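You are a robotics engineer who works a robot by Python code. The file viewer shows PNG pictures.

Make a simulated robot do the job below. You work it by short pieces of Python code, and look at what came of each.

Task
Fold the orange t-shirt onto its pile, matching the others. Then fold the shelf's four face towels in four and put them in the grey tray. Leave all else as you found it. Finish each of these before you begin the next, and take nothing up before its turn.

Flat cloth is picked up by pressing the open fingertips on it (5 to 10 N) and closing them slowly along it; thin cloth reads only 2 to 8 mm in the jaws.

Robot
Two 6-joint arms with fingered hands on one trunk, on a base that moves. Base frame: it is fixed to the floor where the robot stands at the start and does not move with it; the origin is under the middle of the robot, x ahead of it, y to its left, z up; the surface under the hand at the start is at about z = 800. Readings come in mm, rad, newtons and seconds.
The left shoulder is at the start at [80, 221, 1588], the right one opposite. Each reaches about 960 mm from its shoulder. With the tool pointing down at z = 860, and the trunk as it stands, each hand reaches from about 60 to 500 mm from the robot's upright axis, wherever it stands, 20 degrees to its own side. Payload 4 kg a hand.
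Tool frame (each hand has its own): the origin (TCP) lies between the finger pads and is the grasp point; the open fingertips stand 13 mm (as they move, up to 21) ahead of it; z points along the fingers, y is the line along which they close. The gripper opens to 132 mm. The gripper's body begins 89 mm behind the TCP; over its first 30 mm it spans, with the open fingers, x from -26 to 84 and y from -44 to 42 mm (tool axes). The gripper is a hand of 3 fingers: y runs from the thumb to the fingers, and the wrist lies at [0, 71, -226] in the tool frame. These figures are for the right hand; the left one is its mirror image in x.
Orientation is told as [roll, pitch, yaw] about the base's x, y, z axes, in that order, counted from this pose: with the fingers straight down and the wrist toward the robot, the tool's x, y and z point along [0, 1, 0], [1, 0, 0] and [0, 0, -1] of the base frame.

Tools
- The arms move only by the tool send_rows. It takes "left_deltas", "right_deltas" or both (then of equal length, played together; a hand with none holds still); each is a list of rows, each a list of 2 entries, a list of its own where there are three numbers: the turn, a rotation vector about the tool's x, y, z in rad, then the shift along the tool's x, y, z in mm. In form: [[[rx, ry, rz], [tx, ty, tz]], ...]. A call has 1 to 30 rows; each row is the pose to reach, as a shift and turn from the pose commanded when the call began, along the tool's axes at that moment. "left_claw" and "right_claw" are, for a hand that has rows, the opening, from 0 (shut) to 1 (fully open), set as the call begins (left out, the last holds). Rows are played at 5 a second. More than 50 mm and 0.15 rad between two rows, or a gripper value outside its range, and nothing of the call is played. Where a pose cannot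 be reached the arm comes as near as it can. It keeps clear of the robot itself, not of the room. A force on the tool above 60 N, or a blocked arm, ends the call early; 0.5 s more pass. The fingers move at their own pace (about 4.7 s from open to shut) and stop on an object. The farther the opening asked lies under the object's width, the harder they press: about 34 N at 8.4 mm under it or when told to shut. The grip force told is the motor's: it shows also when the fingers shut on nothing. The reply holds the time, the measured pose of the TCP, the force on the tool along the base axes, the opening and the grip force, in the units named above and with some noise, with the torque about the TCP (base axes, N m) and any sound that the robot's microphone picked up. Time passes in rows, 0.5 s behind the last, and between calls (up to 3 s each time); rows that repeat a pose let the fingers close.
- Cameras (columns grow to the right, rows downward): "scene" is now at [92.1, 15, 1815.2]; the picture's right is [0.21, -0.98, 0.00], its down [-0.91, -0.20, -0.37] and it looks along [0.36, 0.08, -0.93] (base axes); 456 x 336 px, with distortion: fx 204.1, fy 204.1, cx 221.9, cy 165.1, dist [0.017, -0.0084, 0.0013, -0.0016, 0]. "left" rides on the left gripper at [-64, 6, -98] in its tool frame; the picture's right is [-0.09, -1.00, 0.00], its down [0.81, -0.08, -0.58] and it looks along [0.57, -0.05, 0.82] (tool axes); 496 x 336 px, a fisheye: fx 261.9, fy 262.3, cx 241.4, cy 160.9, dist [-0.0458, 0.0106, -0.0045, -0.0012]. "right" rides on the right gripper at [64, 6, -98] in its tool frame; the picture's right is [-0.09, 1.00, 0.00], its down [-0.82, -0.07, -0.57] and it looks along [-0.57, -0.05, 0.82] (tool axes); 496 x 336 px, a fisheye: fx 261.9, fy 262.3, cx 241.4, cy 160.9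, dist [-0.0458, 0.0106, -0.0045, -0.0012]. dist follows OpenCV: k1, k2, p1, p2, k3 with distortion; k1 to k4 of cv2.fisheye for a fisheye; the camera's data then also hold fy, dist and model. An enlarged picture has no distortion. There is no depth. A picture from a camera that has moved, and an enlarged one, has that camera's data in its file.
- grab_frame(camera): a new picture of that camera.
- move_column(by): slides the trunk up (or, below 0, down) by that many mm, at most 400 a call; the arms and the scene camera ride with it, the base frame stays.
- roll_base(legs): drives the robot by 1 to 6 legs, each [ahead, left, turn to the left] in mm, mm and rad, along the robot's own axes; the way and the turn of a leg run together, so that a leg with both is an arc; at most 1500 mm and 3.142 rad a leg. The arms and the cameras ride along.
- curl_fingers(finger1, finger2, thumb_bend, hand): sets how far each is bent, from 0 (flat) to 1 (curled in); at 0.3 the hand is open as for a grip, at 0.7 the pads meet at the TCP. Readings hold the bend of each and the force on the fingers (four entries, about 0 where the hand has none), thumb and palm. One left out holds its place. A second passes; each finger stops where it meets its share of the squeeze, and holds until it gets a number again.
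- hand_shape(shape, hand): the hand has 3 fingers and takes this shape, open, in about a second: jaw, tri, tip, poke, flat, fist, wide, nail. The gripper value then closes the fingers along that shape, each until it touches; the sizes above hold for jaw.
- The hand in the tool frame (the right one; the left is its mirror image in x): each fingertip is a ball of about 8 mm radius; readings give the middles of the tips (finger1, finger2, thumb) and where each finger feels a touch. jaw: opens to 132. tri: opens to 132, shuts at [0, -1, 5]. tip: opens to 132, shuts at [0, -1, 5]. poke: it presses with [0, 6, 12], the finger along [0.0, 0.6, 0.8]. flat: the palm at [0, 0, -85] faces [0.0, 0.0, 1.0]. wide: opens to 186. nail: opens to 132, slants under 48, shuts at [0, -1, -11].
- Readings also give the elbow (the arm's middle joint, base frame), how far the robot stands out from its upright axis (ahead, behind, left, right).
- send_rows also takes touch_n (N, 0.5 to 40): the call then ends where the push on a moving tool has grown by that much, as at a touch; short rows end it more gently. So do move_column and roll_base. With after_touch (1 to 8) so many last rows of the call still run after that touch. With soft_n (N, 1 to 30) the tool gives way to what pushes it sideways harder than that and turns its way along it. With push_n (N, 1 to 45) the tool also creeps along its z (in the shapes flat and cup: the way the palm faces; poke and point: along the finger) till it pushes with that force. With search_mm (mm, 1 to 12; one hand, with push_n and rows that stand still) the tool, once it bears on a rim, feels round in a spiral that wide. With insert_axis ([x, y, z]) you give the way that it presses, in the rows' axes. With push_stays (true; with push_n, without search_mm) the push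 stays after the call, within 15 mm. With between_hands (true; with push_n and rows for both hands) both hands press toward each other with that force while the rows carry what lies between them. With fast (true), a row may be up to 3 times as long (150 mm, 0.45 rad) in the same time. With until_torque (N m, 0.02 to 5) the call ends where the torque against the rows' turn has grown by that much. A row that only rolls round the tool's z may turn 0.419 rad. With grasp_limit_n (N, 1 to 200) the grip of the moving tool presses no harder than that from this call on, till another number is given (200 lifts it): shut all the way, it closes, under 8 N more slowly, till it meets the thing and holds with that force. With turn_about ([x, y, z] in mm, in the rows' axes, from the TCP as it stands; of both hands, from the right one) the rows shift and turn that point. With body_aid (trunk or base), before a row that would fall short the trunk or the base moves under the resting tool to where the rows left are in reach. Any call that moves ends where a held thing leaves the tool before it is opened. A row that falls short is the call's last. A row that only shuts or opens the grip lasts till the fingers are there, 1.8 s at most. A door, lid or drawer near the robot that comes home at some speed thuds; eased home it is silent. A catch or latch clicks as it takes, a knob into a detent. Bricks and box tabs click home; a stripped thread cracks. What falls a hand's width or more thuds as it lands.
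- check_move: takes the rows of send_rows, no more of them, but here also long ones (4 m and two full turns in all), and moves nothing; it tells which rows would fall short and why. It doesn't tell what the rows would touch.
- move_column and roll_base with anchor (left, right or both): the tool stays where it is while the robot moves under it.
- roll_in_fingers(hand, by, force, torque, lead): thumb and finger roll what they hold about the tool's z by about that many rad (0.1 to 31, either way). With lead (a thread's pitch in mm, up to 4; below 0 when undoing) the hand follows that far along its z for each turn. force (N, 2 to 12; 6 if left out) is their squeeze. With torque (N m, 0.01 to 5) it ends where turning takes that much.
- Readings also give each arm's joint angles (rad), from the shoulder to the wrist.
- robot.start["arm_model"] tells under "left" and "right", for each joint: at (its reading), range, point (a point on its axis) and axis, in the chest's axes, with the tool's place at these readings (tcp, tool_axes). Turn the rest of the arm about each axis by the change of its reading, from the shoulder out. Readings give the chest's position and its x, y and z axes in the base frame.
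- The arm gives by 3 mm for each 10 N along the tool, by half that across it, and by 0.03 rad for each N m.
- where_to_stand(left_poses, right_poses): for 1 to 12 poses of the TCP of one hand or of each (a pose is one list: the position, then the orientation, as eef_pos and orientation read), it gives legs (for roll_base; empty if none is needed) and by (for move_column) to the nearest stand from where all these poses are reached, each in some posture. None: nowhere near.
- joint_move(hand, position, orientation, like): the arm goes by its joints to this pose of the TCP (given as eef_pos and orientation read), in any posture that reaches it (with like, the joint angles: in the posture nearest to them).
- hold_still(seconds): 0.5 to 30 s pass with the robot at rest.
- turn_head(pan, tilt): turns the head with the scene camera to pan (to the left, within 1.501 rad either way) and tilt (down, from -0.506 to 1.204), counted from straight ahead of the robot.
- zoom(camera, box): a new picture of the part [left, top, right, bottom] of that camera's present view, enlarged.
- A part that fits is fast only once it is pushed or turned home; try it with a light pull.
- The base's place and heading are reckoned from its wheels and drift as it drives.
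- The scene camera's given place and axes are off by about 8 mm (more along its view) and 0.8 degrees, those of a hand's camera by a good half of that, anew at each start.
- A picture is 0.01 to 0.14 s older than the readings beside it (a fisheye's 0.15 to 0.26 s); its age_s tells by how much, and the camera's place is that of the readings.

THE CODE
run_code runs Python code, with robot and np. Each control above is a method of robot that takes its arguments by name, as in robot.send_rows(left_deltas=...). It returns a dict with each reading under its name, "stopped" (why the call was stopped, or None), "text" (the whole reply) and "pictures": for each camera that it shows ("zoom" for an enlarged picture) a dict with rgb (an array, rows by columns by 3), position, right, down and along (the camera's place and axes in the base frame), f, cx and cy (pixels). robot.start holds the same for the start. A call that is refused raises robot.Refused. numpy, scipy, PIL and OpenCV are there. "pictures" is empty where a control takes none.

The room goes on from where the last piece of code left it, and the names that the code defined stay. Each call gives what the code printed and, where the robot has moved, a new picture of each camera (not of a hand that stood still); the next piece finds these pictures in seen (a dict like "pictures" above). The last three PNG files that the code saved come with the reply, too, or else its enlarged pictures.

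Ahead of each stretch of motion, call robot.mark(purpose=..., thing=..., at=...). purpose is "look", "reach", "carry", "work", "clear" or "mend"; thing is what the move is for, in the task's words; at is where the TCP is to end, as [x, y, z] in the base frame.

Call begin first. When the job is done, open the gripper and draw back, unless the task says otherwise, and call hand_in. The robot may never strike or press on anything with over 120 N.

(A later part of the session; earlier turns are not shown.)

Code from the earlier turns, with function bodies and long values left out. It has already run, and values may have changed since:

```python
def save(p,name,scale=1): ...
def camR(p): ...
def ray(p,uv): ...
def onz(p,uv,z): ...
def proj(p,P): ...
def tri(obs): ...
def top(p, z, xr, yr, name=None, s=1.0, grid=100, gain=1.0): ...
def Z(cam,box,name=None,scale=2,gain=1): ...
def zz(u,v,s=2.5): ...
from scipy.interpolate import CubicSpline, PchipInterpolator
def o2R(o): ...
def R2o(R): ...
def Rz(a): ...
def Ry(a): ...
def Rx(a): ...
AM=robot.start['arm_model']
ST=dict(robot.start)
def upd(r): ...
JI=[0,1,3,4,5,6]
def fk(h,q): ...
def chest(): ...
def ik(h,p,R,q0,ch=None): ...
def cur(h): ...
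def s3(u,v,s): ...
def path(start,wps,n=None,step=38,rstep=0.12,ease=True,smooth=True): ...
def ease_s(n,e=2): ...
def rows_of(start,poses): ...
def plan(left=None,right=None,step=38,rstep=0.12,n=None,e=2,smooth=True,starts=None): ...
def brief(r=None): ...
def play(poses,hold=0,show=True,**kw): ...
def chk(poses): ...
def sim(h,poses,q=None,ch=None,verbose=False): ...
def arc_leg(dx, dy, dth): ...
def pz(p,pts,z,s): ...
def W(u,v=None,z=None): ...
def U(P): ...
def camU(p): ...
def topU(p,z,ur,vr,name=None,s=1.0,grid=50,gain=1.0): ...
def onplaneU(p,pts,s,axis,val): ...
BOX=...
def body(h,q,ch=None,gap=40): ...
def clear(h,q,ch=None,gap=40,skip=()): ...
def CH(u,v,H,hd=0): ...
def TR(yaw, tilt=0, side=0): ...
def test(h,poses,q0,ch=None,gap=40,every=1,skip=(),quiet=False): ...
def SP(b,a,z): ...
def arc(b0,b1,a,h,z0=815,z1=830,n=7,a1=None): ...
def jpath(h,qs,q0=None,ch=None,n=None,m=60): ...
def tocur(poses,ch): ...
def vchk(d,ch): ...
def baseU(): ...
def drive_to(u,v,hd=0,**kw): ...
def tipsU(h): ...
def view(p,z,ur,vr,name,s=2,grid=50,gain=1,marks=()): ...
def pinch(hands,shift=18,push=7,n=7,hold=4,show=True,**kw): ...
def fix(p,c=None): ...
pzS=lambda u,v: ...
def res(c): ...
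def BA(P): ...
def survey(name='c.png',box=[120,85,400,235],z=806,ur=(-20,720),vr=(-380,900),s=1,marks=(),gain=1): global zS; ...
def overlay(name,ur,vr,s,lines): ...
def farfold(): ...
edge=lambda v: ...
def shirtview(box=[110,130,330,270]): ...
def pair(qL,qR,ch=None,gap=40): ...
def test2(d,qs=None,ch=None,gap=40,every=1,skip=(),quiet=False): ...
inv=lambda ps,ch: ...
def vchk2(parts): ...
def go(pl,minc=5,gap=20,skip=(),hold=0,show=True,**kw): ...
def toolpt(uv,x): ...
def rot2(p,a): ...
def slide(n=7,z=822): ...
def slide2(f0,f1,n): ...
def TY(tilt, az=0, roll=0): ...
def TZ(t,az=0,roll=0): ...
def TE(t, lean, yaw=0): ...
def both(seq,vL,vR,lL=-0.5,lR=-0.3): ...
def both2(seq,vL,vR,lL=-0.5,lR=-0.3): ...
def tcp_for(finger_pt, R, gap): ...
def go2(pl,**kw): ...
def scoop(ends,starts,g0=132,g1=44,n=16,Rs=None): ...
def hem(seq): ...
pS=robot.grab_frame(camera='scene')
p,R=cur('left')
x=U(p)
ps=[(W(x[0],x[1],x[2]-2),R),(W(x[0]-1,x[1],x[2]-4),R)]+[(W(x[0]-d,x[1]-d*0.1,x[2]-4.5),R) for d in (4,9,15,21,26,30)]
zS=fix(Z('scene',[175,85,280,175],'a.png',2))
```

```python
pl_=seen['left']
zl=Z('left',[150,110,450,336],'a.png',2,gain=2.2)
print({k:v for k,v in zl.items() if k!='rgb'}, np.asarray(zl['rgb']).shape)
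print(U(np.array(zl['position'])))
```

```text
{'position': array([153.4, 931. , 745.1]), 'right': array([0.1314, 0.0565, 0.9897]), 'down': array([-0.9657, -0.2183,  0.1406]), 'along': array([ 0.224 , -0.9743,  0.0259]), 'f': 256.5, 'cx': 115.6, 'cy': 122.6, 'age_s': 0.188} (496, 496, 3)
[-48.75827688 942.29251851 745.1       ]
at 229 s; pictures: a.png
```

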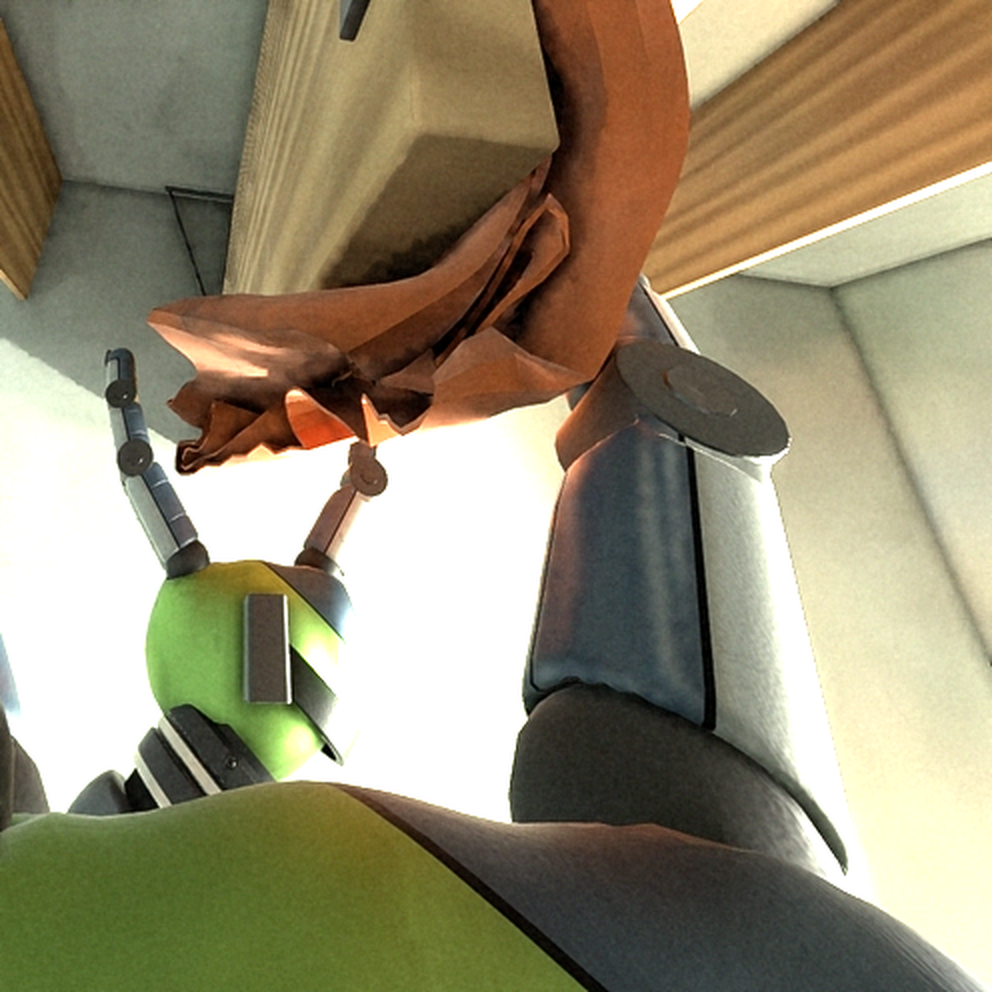

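```python
for nm,pt,v in [('table top corner',(555,145),868),('table bottom corner',(415,135),868),('hem corner',(585,380),860),('hem ply',(495,330),852),('hem b',(435,375),830),('hem c',(425,420),815),('shoulder out',(550,195),868),('sh mid',(440,350),835),('sh 2',(350,350),825),('collar tip',(150,315),800),('under',(430,275),835)]:
    print(nm,onplaneU(zl,[pt],2,1,v).round())
print(tipsU('left'),tipsU('right'))
```

```text
table top corner [[ 17. 868. 805.]]
table bottom corner [[ 14. 868. 778.]]
hem corner [[-25. 860. 809.]]
hem ply [[-16. 852. 799.]]
hem b [[-20. 830. 797.]]
hem c [[-28. 815. 801.]]
shoulder out [[  5. 868. 802.]]
sh mid [[-16. 835. 796.]]
sh 2 [[-16. 825. 779.]]
collar tip [[ -7. 800. 729.]]
under [[  2. 835. 795.]]
[[  9.03867686 845.31016797 673.38133188]
 [ -2.3891143  825.17978543 672.53676798]
 [ 14.41966342 835.40552968 820.19244564]] [[  3.13772879 625.85396837 697.09176397]
 [ 10.73485561 648.96519155 697.16266786]
 [ 15.72236461 638.0231025  845.17038875]]
at 229 s; pictures: none, as the robot has not moved
```

```python
zr=Z('right',[150,90,370,310],'a.png',2,gain=1)
print(U(np.array(zr['position'])))
sc=fix(Z('scene',[195,125,265,175],'b.png',2))
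```

```text
[-105.58834125  603.978768    772.1       ]
at 229 s; pictures: a.png, b.png
```

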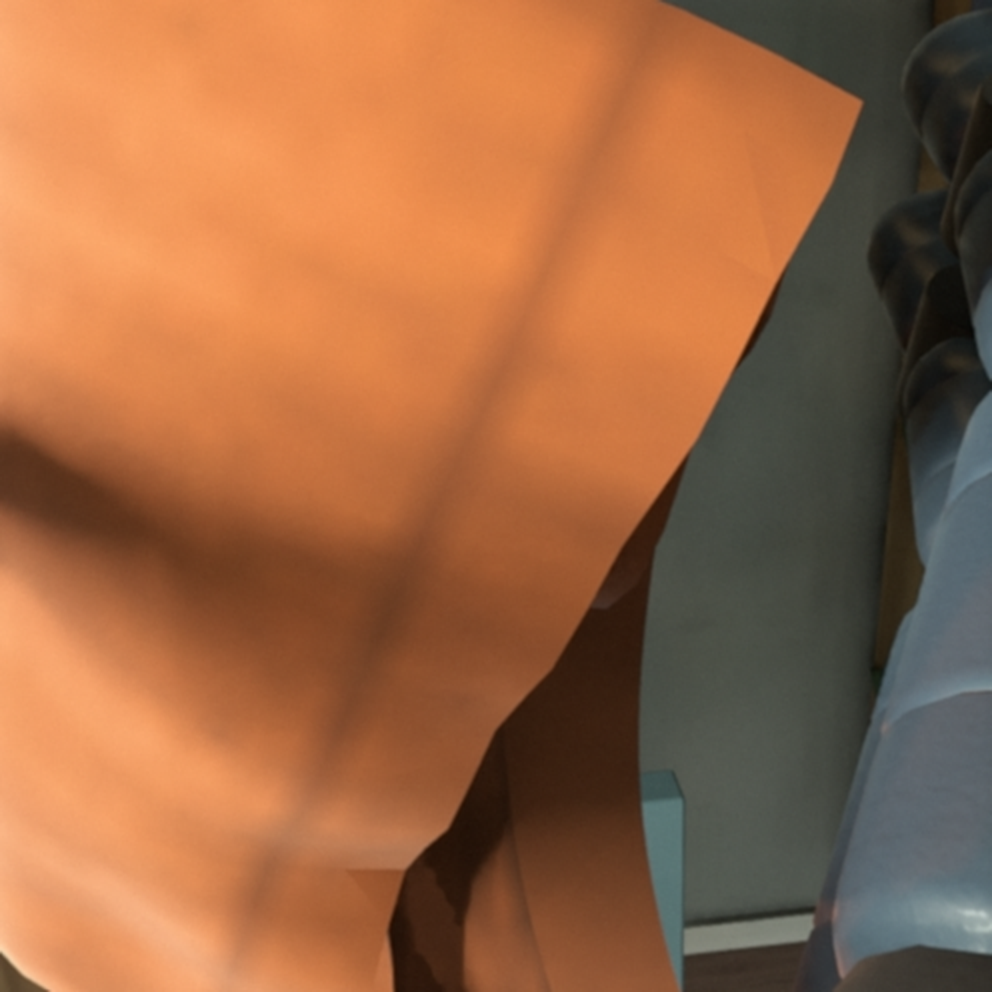

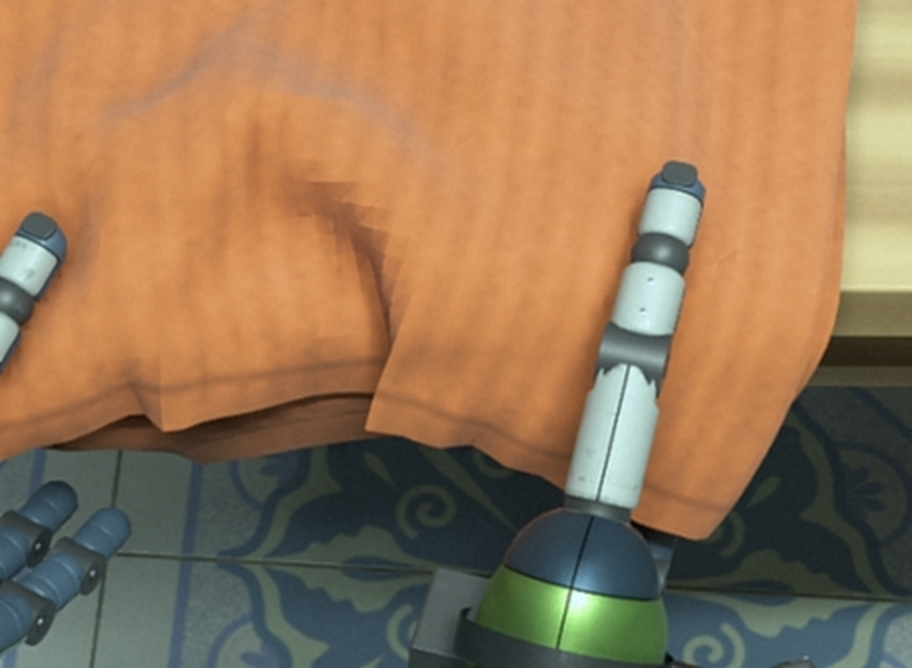

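```python
X,e=tri([(zr,[s3(862,100,2)]),(sc,[s3(712,540,2)])]); print('hem R corner',U(X).round(),e)
X,e=tri([(zr,[s3(410,868,2)]),(sc,[s3(368,430,2)])]); print('hem ruck',U(X).round(),e)
def tipz(g): return 5+8*4*(g/132)*(1-g/132)
def tcp_for2(pt,R,g): return pt-R@np.array([0,g/2+8,tipz(g)])
def scoop2(paths,g0,g1,n,Rs):
    pl={}
    for h,pts in paths.items():
        pts=np.array(pts,float); xs=np.linspace(0,1,len(pts)); f=PchipInterpolator(xs,pts); ps=[]
        for i in range(1,n+1):
            x=i/n; g=g0-(g0-g1)*x; ps.append((tcp_for2(W(*f(x)),Rs[h],g),Rs[h]))
        pl[h]=ps
    return pl
Rs={'left':cur('left')[1],'right':cur('right')[1]}
paths={'left':[(3,835,673),(3,828,712),(0,825,748),(-3,824,775),(-3,824,796)],'right':[(7,637,697),(2,639,728),(-12,640,756),(-30,640,778),(-44,640,792)]}
pl=scoop2(paths,132,44,16,Rs)
for i in (0,3,7,11,15):
    g=132-88*(i+1)/16
    print(i,[ (U(pl[h][i][0]+Rs[h]@np.array([0,-g/2-9,tipz(g)]))).round() for h in pl])
test2(pl,gap=60,every=5)
```

```text
hem R corner [-39. 619. 736.] [3.155680224883377, 3.1543436271591907]
hem ruck [-14. 729. 773.] [9.55913309877084, 9.558293810875895]
0 [array([ 13., 833., 826.]), array([ 16., 638., 848.])]
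3 [array([ 12., 828., 839.]), array([ 10., 639., 855.])]
7 [array([  8., 825., 853.]), array([ -5., 640., 861.])]
11 [array([  3., 824., 858.]), array([-24., 640., 861.])]
15 [array([  1., 824., 857.]), array([-40., 640., 853.])]
 l [  3 836 754] [-0.04 -0.02  1.13  2.75 -1.18  0.49] e0 (69, 'cam', 'table') r [  5 639 777] [-0.55  0.02  1.16 -2.48 -1.28 -0.8 ] e0 (77, 'flange', 'table') (113, 'wrist', 'wrist')
 l [ -4 832 789] [-0.06 -0.09  1.32  2.73 -1.07  0.53] e0 (70, 'cam', 'table') r [-11 643 801] [-0.58 -0.04  1.31 -2.45 -1.24 -0.89] e0 (93, 'flange', 'table') (107, 'wrist', 'wrist')
 l [-11 831 813] [-0.06 -0.14  1.44  2.72 -1.    0.56] e0 (75, 'cam', 'table') r [-35 644 818] [-0.63 -0.12  1.44 -2.41 -1.22 -0.96] e0 (119, 'flange', 'table') (109, 'wrist', 'wrist')
 l [-11 830 827] [-0.06 -0.16  1.5   2.71 -0.96  0.58] e0 (78, 'cam', 'table') r [-54 643 823] [-0.66 -0.16  1.49 -2.39 -1.24 -1.  ] e0 (138, 'flange', 'table') (115, 'wrist', 'wrist')
max err 0.0 jump 0.04 {'left': (68, 'cam', 'table'), 'right': (77, 'flange', 'table'), 'pair': (107, 'wrist', 'wrist')}
at 229 s; pictures: none, as the robot has not moved
```

```python
robot.mark(purpose='reach',thing='orange t-shirt',at=list(pl['left'][-1][0]))
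r=go2(pl,gap=60,left_claw=0.33,right_claw=0.33)
print(tipsU('left').round(),tipsU('right').round())
zl=Z('left',[120,80,420,336],'a.png',2,gain=1.5)
zr=Z('right',[100,80,400,336],'b.png',2,gain=1)
sc=fix(Z('scene',[185,115,275,180],'c.png',2))
```

```text
rows 16 clear (68, 'cam', 'table', 'left', 1) ikerr 0.0 reach True
left pos [165.8, 813.7, 826.4] ori [0.539, 1.499, 2.944] F [-0.8, 2.1, -1.2] gap 26.2 grip 0.4 q [-0.065, -0.161, 0.0, 1.506, 2.712, -0.956, 0.574]
right pos [85.0, 639.4, 822.9] ori [0.283, 1.503, 2.934] F [-5.6, -0.4, -1.1] gap 27.8 grip 0.5 q [-0.661, -0.166, 0.0, 1.501, -2.388, -1.236, -0.997]
t 232.9 base [-420.3, 846.1, -0.206] chest [-419.7, 847.1, 1259.8] stopped: None
[[ -3. 838. 807.]
 [-14. 818. 806.]
 [ -6. 828. 848.]] [[-53. 630. 802.]
 [-46. 654. 802.]
 [-48. 642. 844.]]
at 233 s; pictures: scene, right, left, a.png, b.png, c.png
```

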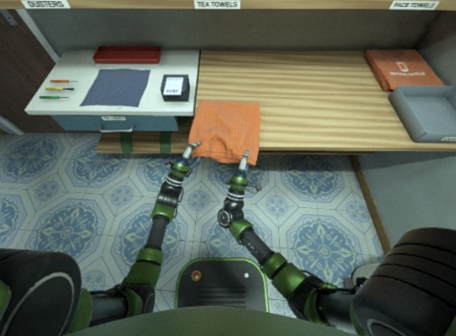

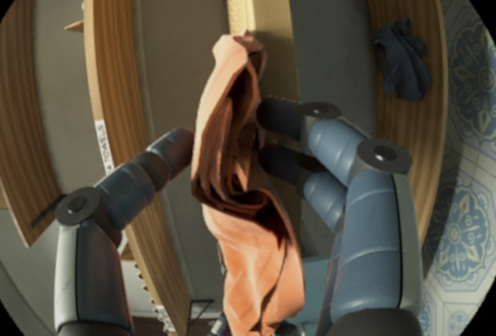

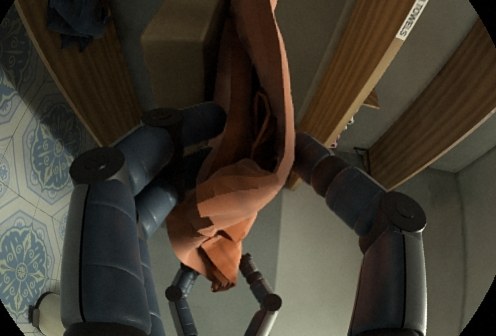

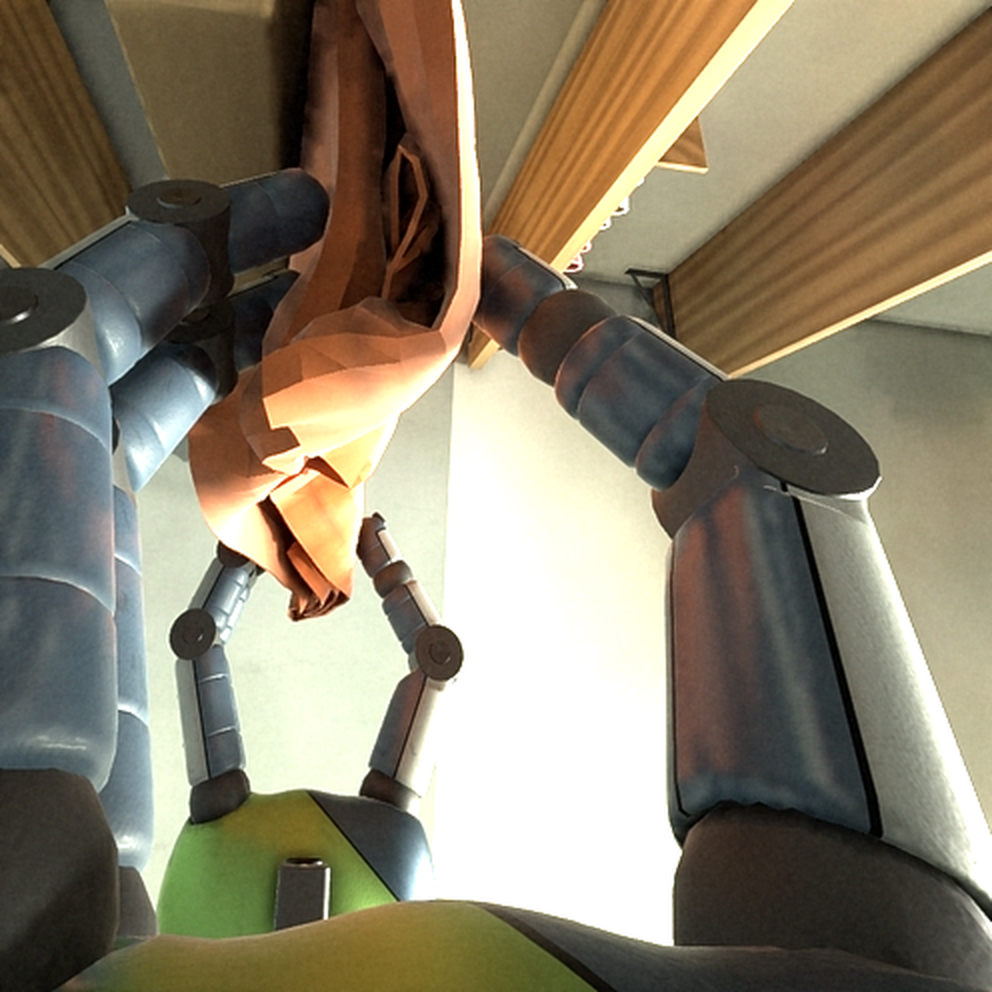

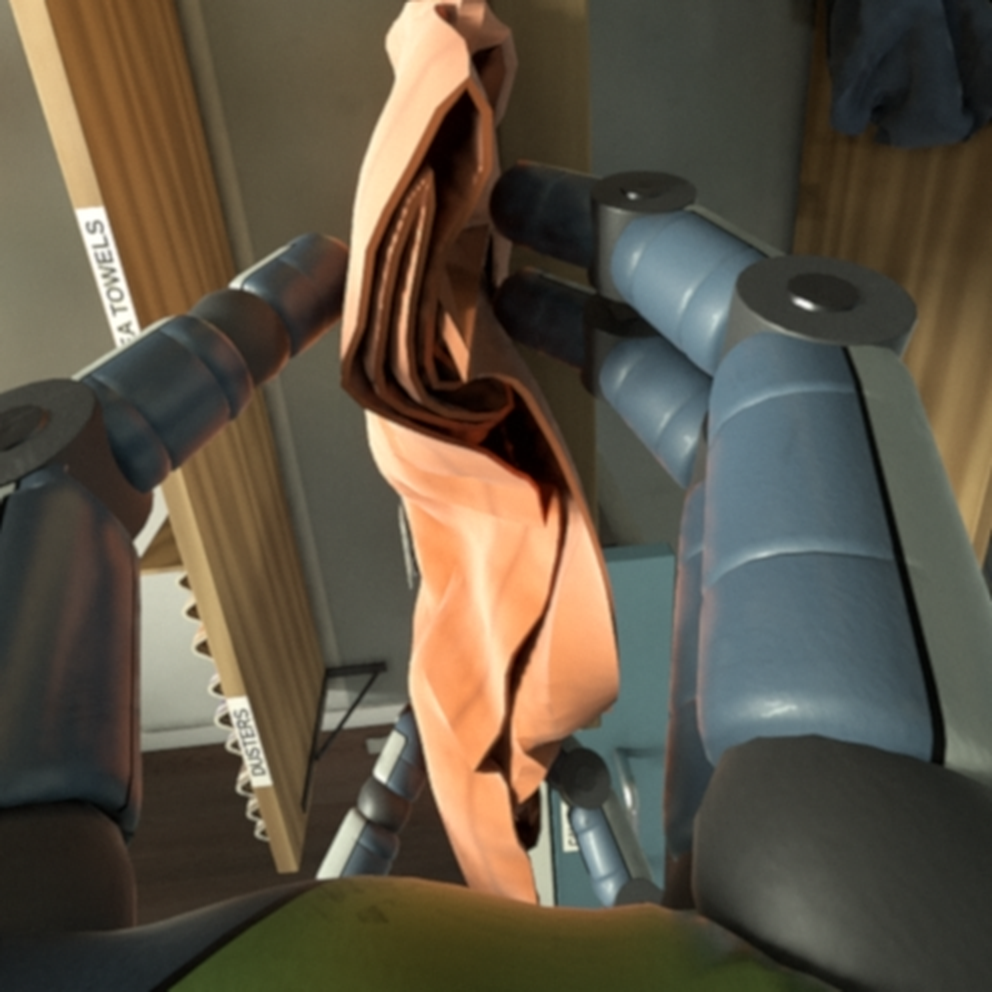

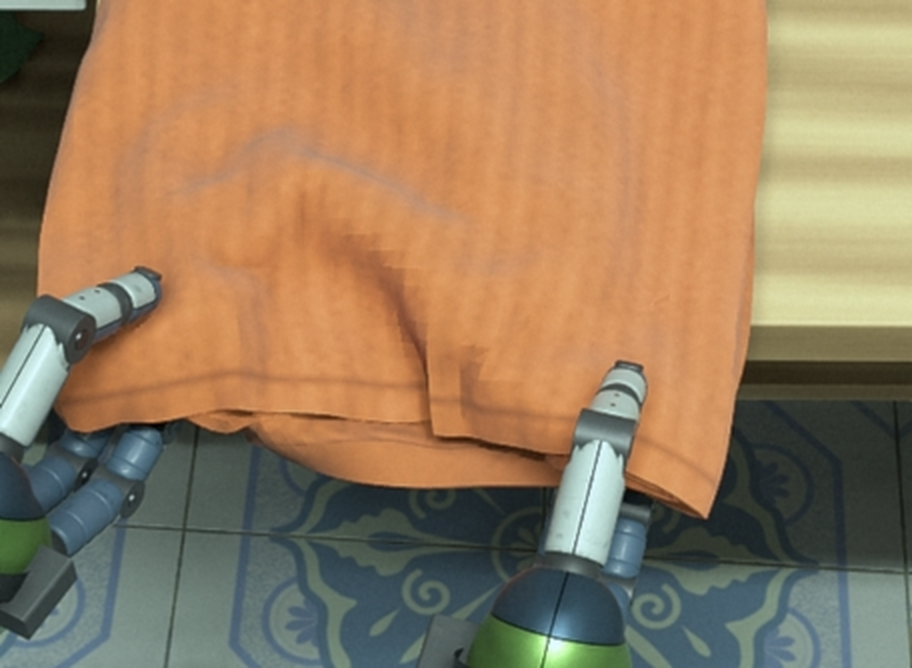

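```python
print(ST['left_fingertips'],ST['right_fingertips'])
pl={h:[(cur(h)[0]+np.array([0,0,-d]),cur(h)[1]) for d in (2,4,5)] for h in('left','right')}
r=go2(pl,hold=3,left_claw=0.0,right_claw=0.0,grasp_limit_n=25)
print(ST['left_fingertips'],ST['right_fingertips'],ST['left_finger forces'],ST['right_finger forces'])
zl=Z('left',[120,80,420,336],'a.png',2,gain=1.5)
zr=Z('right',[100,80,400,336],'b.png',2,gain=1)
sc=fix(Z('scene',[185,115,275,180],'c.png',2))
```

```text
[[-12.1, 18.6, 5.0], [11.4, 20.1, 5.1], [-0.1, -22.3, 4.3]] [[11.8, 21.0, 5.0], [-12.7, 20.7, 5.1], [-0.3, -21.5, 3.8]]
rows 3 clear (77, 'cam', 'table', 'left', 1) ikerr 0.0 reach True
left pos [166.2, 813.1, 821.5] ori [0.539, 1.499, 2.946] F [-1.0, 2.2, -0.3] gap 17.7 grip 24.9 q [-0.066, -0.155, 0.0, 1.485, 2.717, -0.969, 0.565]
right pos [84.7, 639.9, 817.7] ori [0.284, 1.503, 2.936] F [-5.6, -0.1, -1.4] gap 13.8 grip 25.0 q [-0.663, -0.161, 0.0, 1.482, -2.389, -1.248, -0.988]
t 234.6 base [-420.3, 846.1, -0.206] chest [-419.6, 847.1, 1259.8] stopped: None
[[-12.8, 10.6, 3.0], [12.4, 10.7, 2.9], [-0.1, -10.3, -0.7]] [[11.8, 10.9, 2.7], [-12.4, 11.3, 3.1], [-0.3, -8.0, 0.1]] [0.0, 0.1, 0.0, 0.0, 0.1, 0.0] [0.0, 0.0, 0.0, 0.0, 0.1, 0.0]
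at 235 s; pictures: scene, right, left, a.png, b.png, c.png
```

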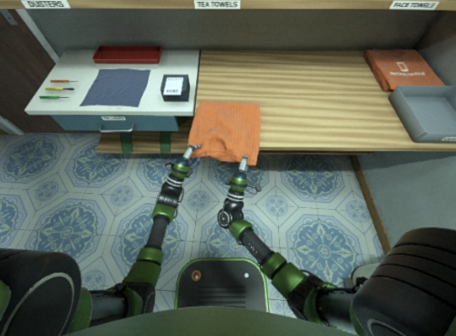

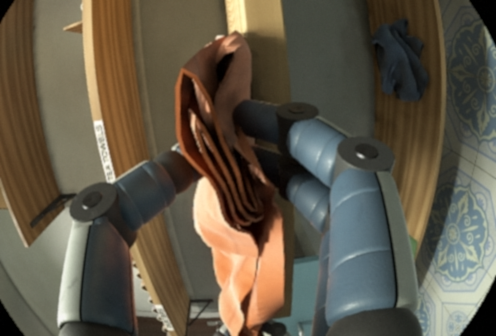

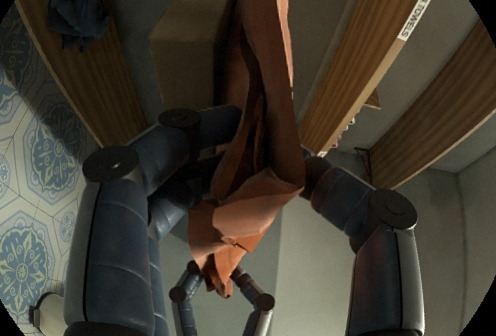

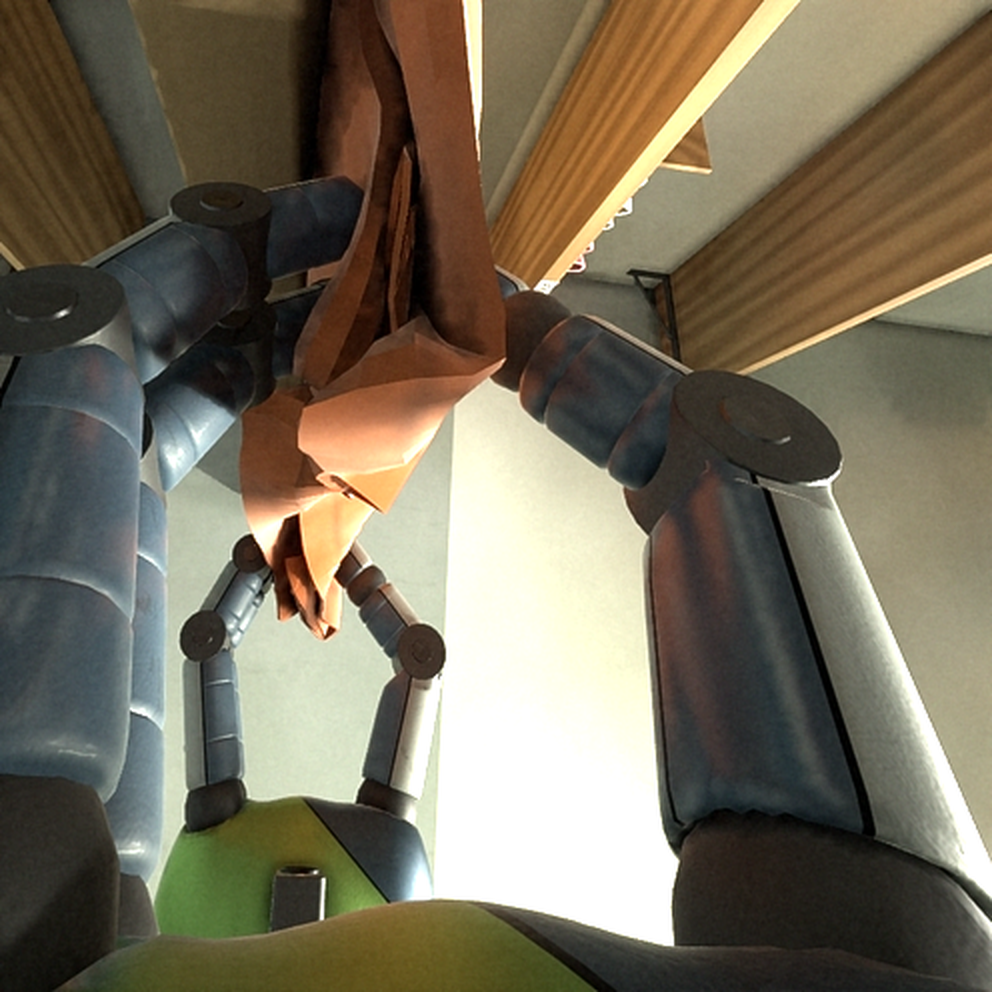

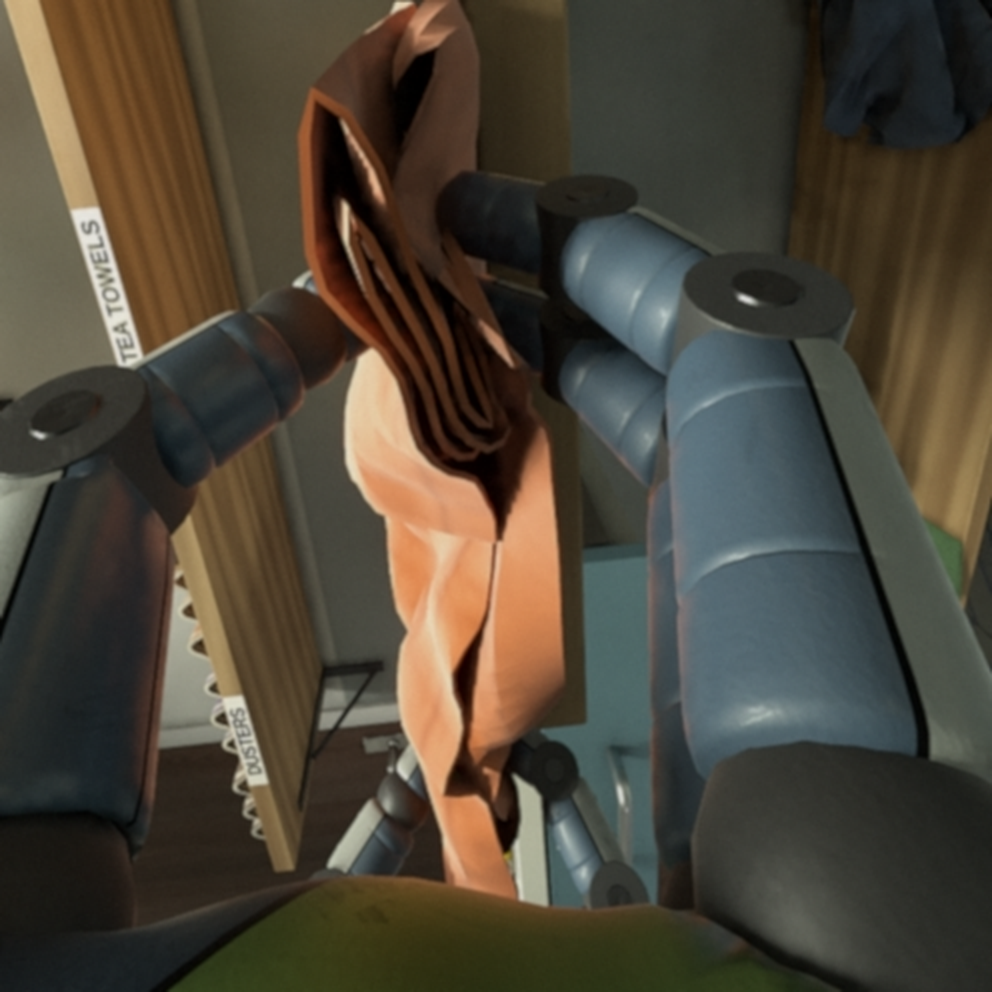

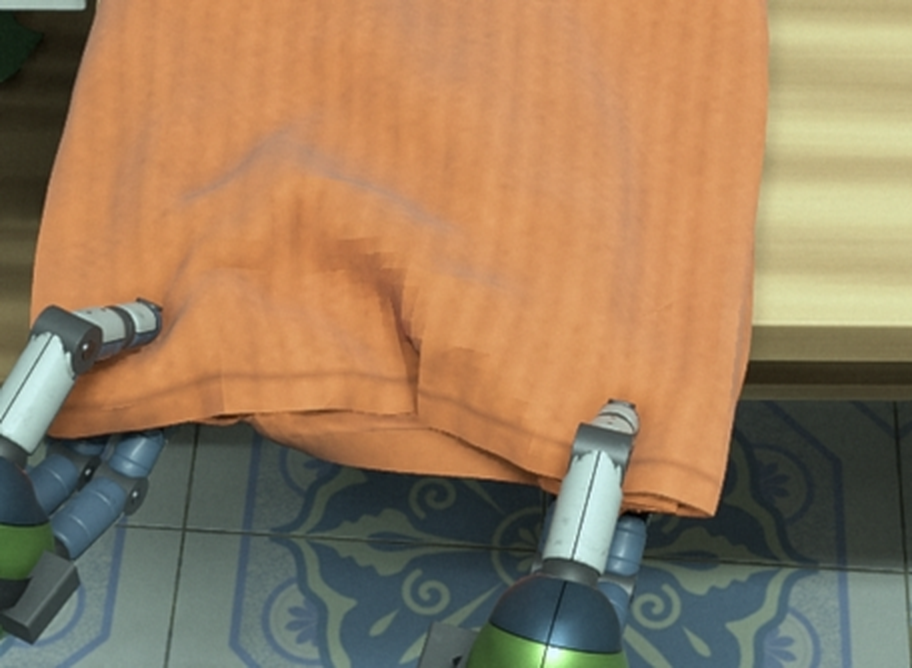

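```python
print(ST['stands out'],ST['trunk travel left (down, up)'],baseU())
for h in('left','right'):
    print(h,[ (j.get('range')) for j in ST['arm_model'][h]['joints']] if isinstance(ST['arm_model'][h],dict) and 'joints' in ST['arm_model'][h] else ST['arm_model'][h])
print(U(cur('left')[0]),U(cur('right')[0]))
```

```text
[600.0, 290.0, 300.0, 320.0] [-512.0, 328.0] [-591.13643757  736.94980302    0.009     ]
left {'at': [0.71419, 0.65031, 0.0, 1.35211, -0.53041, -2.01167, -0.81873], 'range': [[-1.8675, 1.8675], [-1.15192, 2.16421], [0.0, 0.0], [0.03491, 2.56563], [-2.86234, 2.86234], [-2.00713, 2.00713], [-3.00197, 3.00197]], 'point': [[77.0, 219.0, 104.1], [77.2, 219.1, 0.5], [128.8, 263.8, -88.9], [272.1, 387.9, -274.5], [359.1, 463.4, -262.9], [518.6, 601.6, -165.2], [494.5, 623.1, -227.3]], 'axis': [[-0.0017, -0.0011, 1.0], [0.655, -0.7556, 0.0003], [0.0, 0.0, 0.0], [0.655, -0.7556, 0.0003], [-0.6856, -0.5945, -0.4201], [0.7257, -0.5127, -0.4588], [0.3444, -0.3066, 0.8873]], 'slides': [False, False, False, False, False, False, False], 'tcp': [528.5, 684.3, -386.5], 'tool_axes': [[-0.0608, 0.9359, 0.347], [0.9391, -0.0642, 0.3377], [0.3383, 0.3463, -0.875]]}
right {'at': [-0.00035, -0.36739, 0.0, 1.91375, 0.0, -1.74254, 0.00017], 'range': [[-1.8675, 1.8675], [-1.15192, 2.16421], [0.0, 0.0], [0.03491, 2.56563], [-2.86234, 2.86234], [-2.00713, 2.00713], [-3.00197, 3.00197]], 'point': [[77.0, -222.7, 103.6], [77.2, -222.6, 0.0], [37.0, -222.5, -105.0], [-21.4, -222.2, -363.7], [87.1, -222.1, -404.2], [319.6, -222.1, -409.4], [306.1, -222.0, -478.1]], 'axis': [[0.0017, 0.0011, -1.0], [0.0003, -1.0, -0.0011], [0.0, 0.0, 0.0], [0.0003, -1.0, -0.0011], [0.9997, 0.0003, -0.0227], [0.0003, -1.0, -0.0011], [-0.1932, 0.001, -0.9811]], 'slides': [False, False, False, False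, False, False, False], 'tcp': [366.6, -221.8, -641.2], 'tool_axes': [[0.0, 1.0, 0.001], [0.8758, -0.0005, 0.4826], [0.4826, 0.0009, -0.8758]]}
[-11.09931723 829.83784871 821.5       ] [-53.77111878 643.23772183 817.7       ]
at 235 s; pictures: none, as the robot has not moved
```

```python
def margin(h,q):
    rg=np.array(AM[h]['range'])[JI]; x=q[JI]; return float(np.min(np.minimum(x-rg[:,0],rg[:,1]-x)))
qL0=np.array(ST['left_joint angles'],float); qR0=np.array(ST['right_joint angles'],float)
# follow from the present posture to the carry pose, to keep the same wrist branch
ch0=chest()
def follow(h,q,a,b,ch,n=8):
    f,_=path(a,[b])
    for s in np.linspace(0,1,n+1)[1:]: q,e=ik(h,*f(s),q,ch)
    return q,e
chA=CH(-90,20,1480)
a={h:tocur([cur(h)],chest())[0] for h in('left','right')}
carry={'left':(W(325,-94,1140),TE(.55,-.45,-.6)),'right':(W(325,-278,1140),TE(.55,-.4,-.3))}
qc={}
for h,q in (('left',qL0),('right',qR0)):
    qc[h],e=follow(h,q,cur(h),tocur([carry[h]],chA)[0],None,16); print(h,qc[h][JI].round(2),e,clear(h,qc[h],chA,15),U(chA[0]+chA[1]@fk(h,qc[h])[2][3]).round())
for H in (1520,1480,1440,1400):
    print('H',H); ch=CH(-90,20,H); q=dict(qc)
    for u,z,t in [(335,1140,.55),(365,1080,.7),(400,1020,.7),(450,965,.65),(520,915,.6),(580,880,.5),(628,862,.4)]:
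        line=f'{u},{z},{t}: '
        for h,v,l,y in (('left',-94,-.45,-.6),('right',-278,-.4,-.3)):
            q[h],e=ik(h,W(u,v,z),TE(t,l,y),q[h],ch); line+=f"{q[h][JI].round(2)} e{e:.0f} {clear(h,q[h],ch,15)} "
        print(line,pair(q['left'],q['right'],ch,15))
```

```text
left [-0.5  -0.12  2.27  0.62 -0.93  3.  ] 22.522302152942935 (13, 'cam', 'shelf') [ -17.  242. 1104.]
right [-0.28 -0.35  2.53 -0.93 -1.22 -2.75] 1.692295162264853e-13 (27, 'cam', 'right') [-100. -227. 1114.]
H 1520
335,1140,0.55: [-0.52 -0.13  2.19  0.59 -0.85  3.  ] e7 (10, 'cam', 'shelf') [-0.27 -0.37  2.42 -0.96 -1.13 -2.64] e0 (27, 'cam', 'right')  (70, 'flange', 'wrist')
365,1080,0.7: [-0.49 -0.17  1.98  0.93 -0.58  2.58] e0 (-14, 'cam', 'shelf') [-0.28 -0.4   2.18 -1.25 -0.94 -2.24] e0 (16, 'fing', 'shelf')  (80, 'flange', 'wrist')
400,1020,0.7: [-0.44 -0.09  1.73  1.22 -0.53  2.25] e0 (-15, 'flange', 'shelf') [-0.24 -0.31  1.94 -1.35 -0.86 -2.06] e0 (7, 'flange', 'shelf')  (86, 'flange', 'wrist')
450,965,0.65: [-0.39  0.06  1.43  1.4  -0.56  2.04] e0 (-5, 'wrist', 'shelf') [-0.19 -0.15  1.67 -1.38 -0.81 -1.99] e0 (19, 'flange', 'shelf')  (87, 'flange', 'wrist')
520,915,0.6: [-0.34  0.32  0.96  1.63 -0.6   1.74] e0 (5, 'wrist', 'shelf') [-0.15  0.08  1.3  -1.45 -0.75 -1.86] e0 (1, 'wrist', 'shelf')  (87, 'flange', 'flange')
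580,880,0.5: [-0.31  0.73  0.21  1.93 -0.64  1.31] e12 (-24, 'fore', 'shelf') [-0.12  0.33  0.9  -1.48 -0.7  -1.79] e0 (20, 'wrist', 'shelf')  (80, 'flange', 'flange')
628,862,0.4: [-0.31  0.77  0.21  1.77 -0.55  1.48] e55 (-36, 'fore', 'shelf') [-0.1   0.72  0.21 -1.72 -0.66 -1.45] e3 (-21, 'fore', 'shelf')  (60, 'flange', 'wrist')
H 1480
335,1140,0.55: [-0.49 -0.09  2.25  0.62 -0.94  3.  ] e21 (4, 'cam', 'shelf') [-0.27 -0.32  2.51 -0.92 -1.22 -2.76] e0 (27, 'cam', 'right')  (75, 'flange', 'wrist')
365,1080,0.7: [-0.49 -0.14  2.08  0.8  -0.65  2.74] e0 (-14, 'cam', 'shelf') [-0.28 -0.38  2.28 -1.17 -0.98 -2.38] e0 (16, 'fing', 'shelf')  (76, 'flange', 'wrist')
400,1020,0.7: [-0.44 -0.09  1.84  1.05 -0.58  2.45] e0 (-15, 'flange', 'shelf') [-0.24 -0.31  2.05 -1.26 -0.9  -2.21] e0 (7, 'flange', 'shelf')  (81, 'flange', 'wrist')
450,965,0.65: [-0.39  0.05  1.56  1.22 -0.59  2.25] e0 (1, 'wrist', 'shelf') [-0.19 -0.16  1.8  -1.28 -0.83 -2.14] e0 (19, 'flange', 'shelf')  (82, 'flange', 'wrist')
520,915,0.6: [-0.34  0.27  1.15  1.42 -0.61  1.99] e0 (4, 'wrist', 'shelf') [-0.15  0.05  1.45 -1.32 -0.77 -2.04] e0 (2, 'wrist', 'shelf')  (84, 'flange', 'wrist')
580,880,0.5: [-0.31  0.59  0.59  1.6  -0.62  1.73] e0 (13, 'fore', 'shelf') [-0.12  0.27  1.11 -1.31 -0.73 -2.01] e0 (19, 'wrist', 'shelf')  (83, 'flange', 'wrist')
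628,862,0.4: [-0.3   0.81  0.21  1.68 -0.57  1.59] e32 (-36, 'fore', 'shelf') [-0.1   0.52  0.72 -1.32 -0.68 -1.95] e0 (18, 'fore', 'shelf')  (66, 'flange', 'wrist')
H 1440
335,1140,0.55: [-0.46 -0.05  2.3   0.65 -1.02  3.  ] e36 (0, 'cam', 'shelf') [-0.27 -0.23  2.57 -0.89 -1.32 -2.88] e5 (29, 'cam', 'right')  (74, 'flange', 'wrist')
365,1080,0.7: [-0.49 -0.11  2.17  0.7  -0.74  2.87] e0 (-14, 'cam', 'shelf') [-0.28 -0.34  2.38 -1.1  -1.04 -2.52] e0 (16, 'fing', 'shelf')  (72, 'flange', 'wrist')
400,1020,0.7: [-0.44 -0.07  1.95  0.92 -0.65  2.62] e0 (-15, 'flange', 'shelf') [-0.24 -0.29  2.16 -1.17 -0.94 -2.35] e0 (7, 'flange', 'shelf')  (77, 'flange', 'wrist')
450,965,0.65: [-0.39  0.05  1.68  1.07 -0.64  2.44] e0 (6, 'wrist', 'shelf') [-0.19 -0.16  1.91 -1.18 -0.87 -2.29] e0 (19, 'flange', 'shelf')  (78, 'flange', 'wrist')
520,915,0.6: [-0.34  0.25  1.3   1.24 -0.64  2.2 ] e0 (5, 'wrist', 'shelf') [-0.15  0.04  1.58 -1.21 -0.81 -2.2 ] e0 (4, 'wrist', 'shelf')  (79, 'flange', 'wrist')
580,880,0.5: [-0.31  0.5   0.87  1.34 -0.64  2.05] e0 (23, 'wrist', 'shelf') [-0.12  0.24  1.27 -1.17 -0.77 -2.19] e0 (20, 'wrist', 'shelf')  (77, 'flange', 'wrist')
628,862,0.4: [-0.29  0.86  0.21  1.59 -0.6   1.69] e11 (-28, 'fore', 'shelf') [-0.1   0.45  0.95 -1.14 -0.74 -2.19] e0 (23, 'cam', 'right')  (69, 'flange', 'wrist')
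H 1400
335,1140,0.55: [-0.43  0.    2.35  0.68 -1.09  3.  ] e52 (-5, 'cam', 'shelf') [-0.29 -0.09  2.57 -0.91 -1.43 -2.99] e23 (20, 'fing', 'shelf')  (60, 'flange', 'wrist')
365,1080,0.7: [-0.49 -0.06  2.24  0.63 -0.84  2.98] e0 (-14, 'cam', 'shelf') [-0.28 -0.29  2.46 -1.03 -1.11 -2.66] e0 (16, 'fing', 'shelf')  (68, 'flange', 'wrist')
400,1020,0.7: [-0.44 -0.05  2.04  0.81 -0.73  2.76] e0 (-15, 'flange', 'shelf') [-0.24 -0.26  2.25 -1.09 -0.99 -2.49] e0 (7, 'flange', 'shelf')  (73, 'flange', 'wrist')
450,965,0.65: [-0.39  0.06  1.78  0.94 -0.7   2.59] e0 (7, 'flange', 'shelf') [-0.19 -0.15  2.02 -1.09 -0.92 -2.42] e0 (19, 'flange', 'shelf')  (73, 'flange', 'wrist')
520,915,0.6: [-0.34  0.24  1.43  1.1  -0.68  2.38] e0 (7, 'wrist', 'shelf') [-0.15  0.04  1.7  -1.11 -0.85 -2.35] e0 (7, 'wrist', 'shelf')  (75, 'flange', 'wrist')
580,880,0.5: [-0.31  0.46  1.05  1.16 -0.68  2.27] e0 (25, 'wrist', 'shelf') [-0.12  0.23  1.4  -1.06 -0.82 -2.35] e0 (22, 'wrist', 'shelf')  (72, 'flange', 'wrist')
628,862,0.4: [-0.29  0.75  0.54  1.28 -0.65  2.08] e0 (8, 'elb', 'shelf') [-0.1   0.42  1.12 -1.02 -0.8  -2.36] e0 (23, 'cam', 'right')  (70, 'flange', 'wrist')
at 235 s; pictures: none, as the robot has not moved
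```

```python
from scipy.optimize import minimize
def selfc(h,q,ch):
    # elbow and forearm against a crude trunk box (chest frame)
    p,R,pts,ax=fk(h,q); e=pts[3]
    return e.round()
def optwp(h,u,v,z,ch,q0,x0,l0,want=22,gap=15):
    best={}
    def cost(x):
        t,l,y=x; q,e=ik(h,W(u,v,z),TE(t,l,y),q0,ch); c=clear2(h,q,ch,gap)
        m=margin(h,q); s=abs(q[5])
        val=e*1+max(0,want-c)*0.3+max(0,0.12-m)*40+max(0,0.35-s)*20+6*(l-l0)**2+2.5*y**2+1.0*(t-0.5)**2
        best['last']=(q,e,c,m); return val
    r=minimize(cost,x0,method='Nelder-Mead',options=dict(maxfev=90,xatol=.01,fatol=.02,initial_simplex=np.vstack([x0,x0+np.eye(3)*0.15])))
    cost(r.x); return r.x,best['last']
LO=np.array([b[0] for b in BOX.values()],float); HI=np.array([b[1] for b in BOX.values()],float); BN=list(BOX)
def clear2(h,q,ch,gap):
    B=body(h,q,ch,gap); X=np.array([b[1] for b in B]); r=np.array([b[2] for b in B])
    d=np.linalg.norm(np.maximum(0,np.maximum(LO[None]-X[:,None],X[:,None]-HI[None])),axis=2)-r[:,None]
    fi=np.array([b[0]=='fing' for b in B]); d[fi,BN.index('table')]=1e3
    return float(d.min())
import time
t0=time.time()
for H in (1480,1380):
    ch=CH(-90,20,H); print('H',H)
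    for h,v,l0,x0 in (('left',-94,-.52,np.array([.8,-.5,-.5])),('right',-278,-.3,np.array([.8,-.35,-.2]))):
        q=qc[h]; x=x0
        for u,z in [(335,1140),(360,1080),(395,1020),(450,960),(520,910),(580,878),(628,862)]:
            x,(q,e,c,m)=optwp(h,u,v,z,ch,q,x,l0)
            print(h[0],u,z,x.round(2),q[JI].round(2),'e',round(e),'c',round(c),'elbow',selfc(h,q,ch))
print(time.time()-t0)
```

```text
H 1480
l 335 1140 [ 0.87 -0.64 -0.34] [-0.58 -0.28  2.24  0.72 -0.37  2.88] e 0 c 33 elbow [  20.  257. -370.]
l 360 1080 [ 1.12 -0.65 -0.3 ] [-0.57 -0.29  1.93  2.43 -0.35  1.04] e 0 c 27 elbow [  17.  259. -370.]
l 395 1020 [ 1.06 -0.63 -0.23] [-0.57 -0.22  1.72  2.74 -0.35  0.72] e 0 c 41 elbow [  41.  243. -374.]
l 450 960 [ 0.95 -0.61 -0.19] [-0.52 -0.07  1.47  2.73 -0.35  0.76] e 0 c 61 elbow [  89.  213. -376.]
l 520 910 [ 0.83 -0.59 -0.16] [-0.46  0.14  1.15  2.72 -0.35  0.8 ] e 0 c 84 elbow [ 160.  179. -365.]
l 580 878 [ 0.7  -0.58 -0.12] [-0.42  0.37  0.79  2.74 -0.35  0.81] e 0 c 86 elbow [ 235.  150. -335.]
l 628 862 [ 0.6  -0.33 -0.29] [-0.41  0.68  0.33  2.74 -0.35  0.63] e 0 c 22 elbow [ 320.  114. -268.]
r 335 1140 [ 0.9  -0.6   0.09] [-0.22 -0.63  2.44 -1.41 -0.58 -2.2 ] e 0 c 21 elbow [-109. -265. -325.]
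r 360 1080 [ 0.69 -0.41 -0.17] [-0.22 -0.45  2.33 -1.07 -0.82 -2.46] e 0 c 22 elbow [ -48. -250. -354.]
r 395 1020 [ 0.74 -0.41 -0.17] [-0.19 -0.39  2.09 -1.27 -0.7  -2.19] e 0 c 22 elbow [ -27. -242. -362.]
r 450 960 [ 0.6  -0.43 -0.16] [-0.15 -0.19  1.83 -1.14 -0.7  -2.31] e 0 c 22 elbow [  43. -227. -375.]
r 520 910 [ 0.65 -0.41 -0.18] [-0.12 -0.01  1.47 -1.43 -0.61 -1.95] e 0 c 22 elbow [ 113. -218. -375.]
r 580 878 [ 0.6  -0.42 -0.18] [-0.1   0.21  1.14 -1.51 -0.59 -1.85] e 0 c 22 elbow [ 191. -210. -359.]
r 628 862 [ 0.6  -0.42 -0.18] [-0.09  0.4   0.81 -1.72 -0.59 -1.6 ] e 0 c 22 elbow [ 258. -205. -330.]
H 1380
l 335 1140 [ 1.02 -0.67 -0.37] [-0.55 -0.21  2.4   0.74 -0.49  2.88] e 0 c 30 elbow [  43.  240. -374.]
l 360 1080 [ 1.1  -0.71 -0.33] [-0.51 -0.24  2.18  1.5  -0.35  2.08] e 0 c 22 elbow [  30.  246. -373.]
l 395 1020 [ 0.94 -0.62 -0.35] [-0.49 -0.18  2.05  1.18 -0.35  2.39] e 0 c 22 elbow [  53.  233. -375.]
l 450 960 [ 0.73 -0.61 -0.25] [-0.47 -0.04  1.85  0.73 -0.37  2.88] e 0 c 42 elbow [  98.  209. -376.]
l 520 910 [ 0.63 -0.56 -0.24] [-0.42  0.14  1.57  0.71 -0.38  2.88] e 0 c 38 elbow [ 160.  183. -365.]
l 580 878 [ 0.52 -0.58 -0.18] [-0.38  0.32  1.27  0.74 -0.35  2.88] e 0 c 51 elbow [ 220.  162. -344.]
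l 628 862 [ 0.42 -0.56 -0.17] [-0.35  0.51  0.98  0.75 -0.37  2.88] e 0 c 48 elbow [ 281.  145. -308.]
r 335 1140 [ 1.08 -0.52 -0.44] [-0.5  -0.28  2.45 -1.66 -1.24 -2.37] e 0 c 32 elbow [  19. -254. -371.]
r 360 1080 [ 1.04 -0.39 -0.23] [-0.3  -0.49  2.44 -1.47 -0.81 -2.12] e 0 c 22 elbow [ -57. -264. -350.]
r 395 1020 [ 0.73 -0.42 -0.16] [-0.19 -0.34  2.35 -0.97 -0.84 -2.61] e 0 c 22 elbow [  -8. -238. -367.]
r 450 960 [ 0.61 -0.42 -0.17] [-0.15 -0.17  2.1  -0.9  -0.85 -2.65] e 0 c 22 elbow [  53. -226. -376.]
r 520 910 [ 0.61 -0.42 -0.17] [-0.12 -0.01  1.79 -0.99 -0.74 -2.5 ] e 0 c 22 elbow [ 113. -218. -375.]
r 580 878 [ 0.61 -0.42 -0.17] [-0.1   0.15  1.51 -1.11 -0.67 -2.35] e 0 c 22 elbow [ 171. -213. -365.]
r 628 862 [ 0.61 -0.42 -0.17] [-0.09  0.29  1.27 -1.22 -0.62 -2.21] e 0 c 22 elbow [ 221. -209. -348.]
23.46170163154602
at 235 s; pictures: none, as the robot has not moved
```

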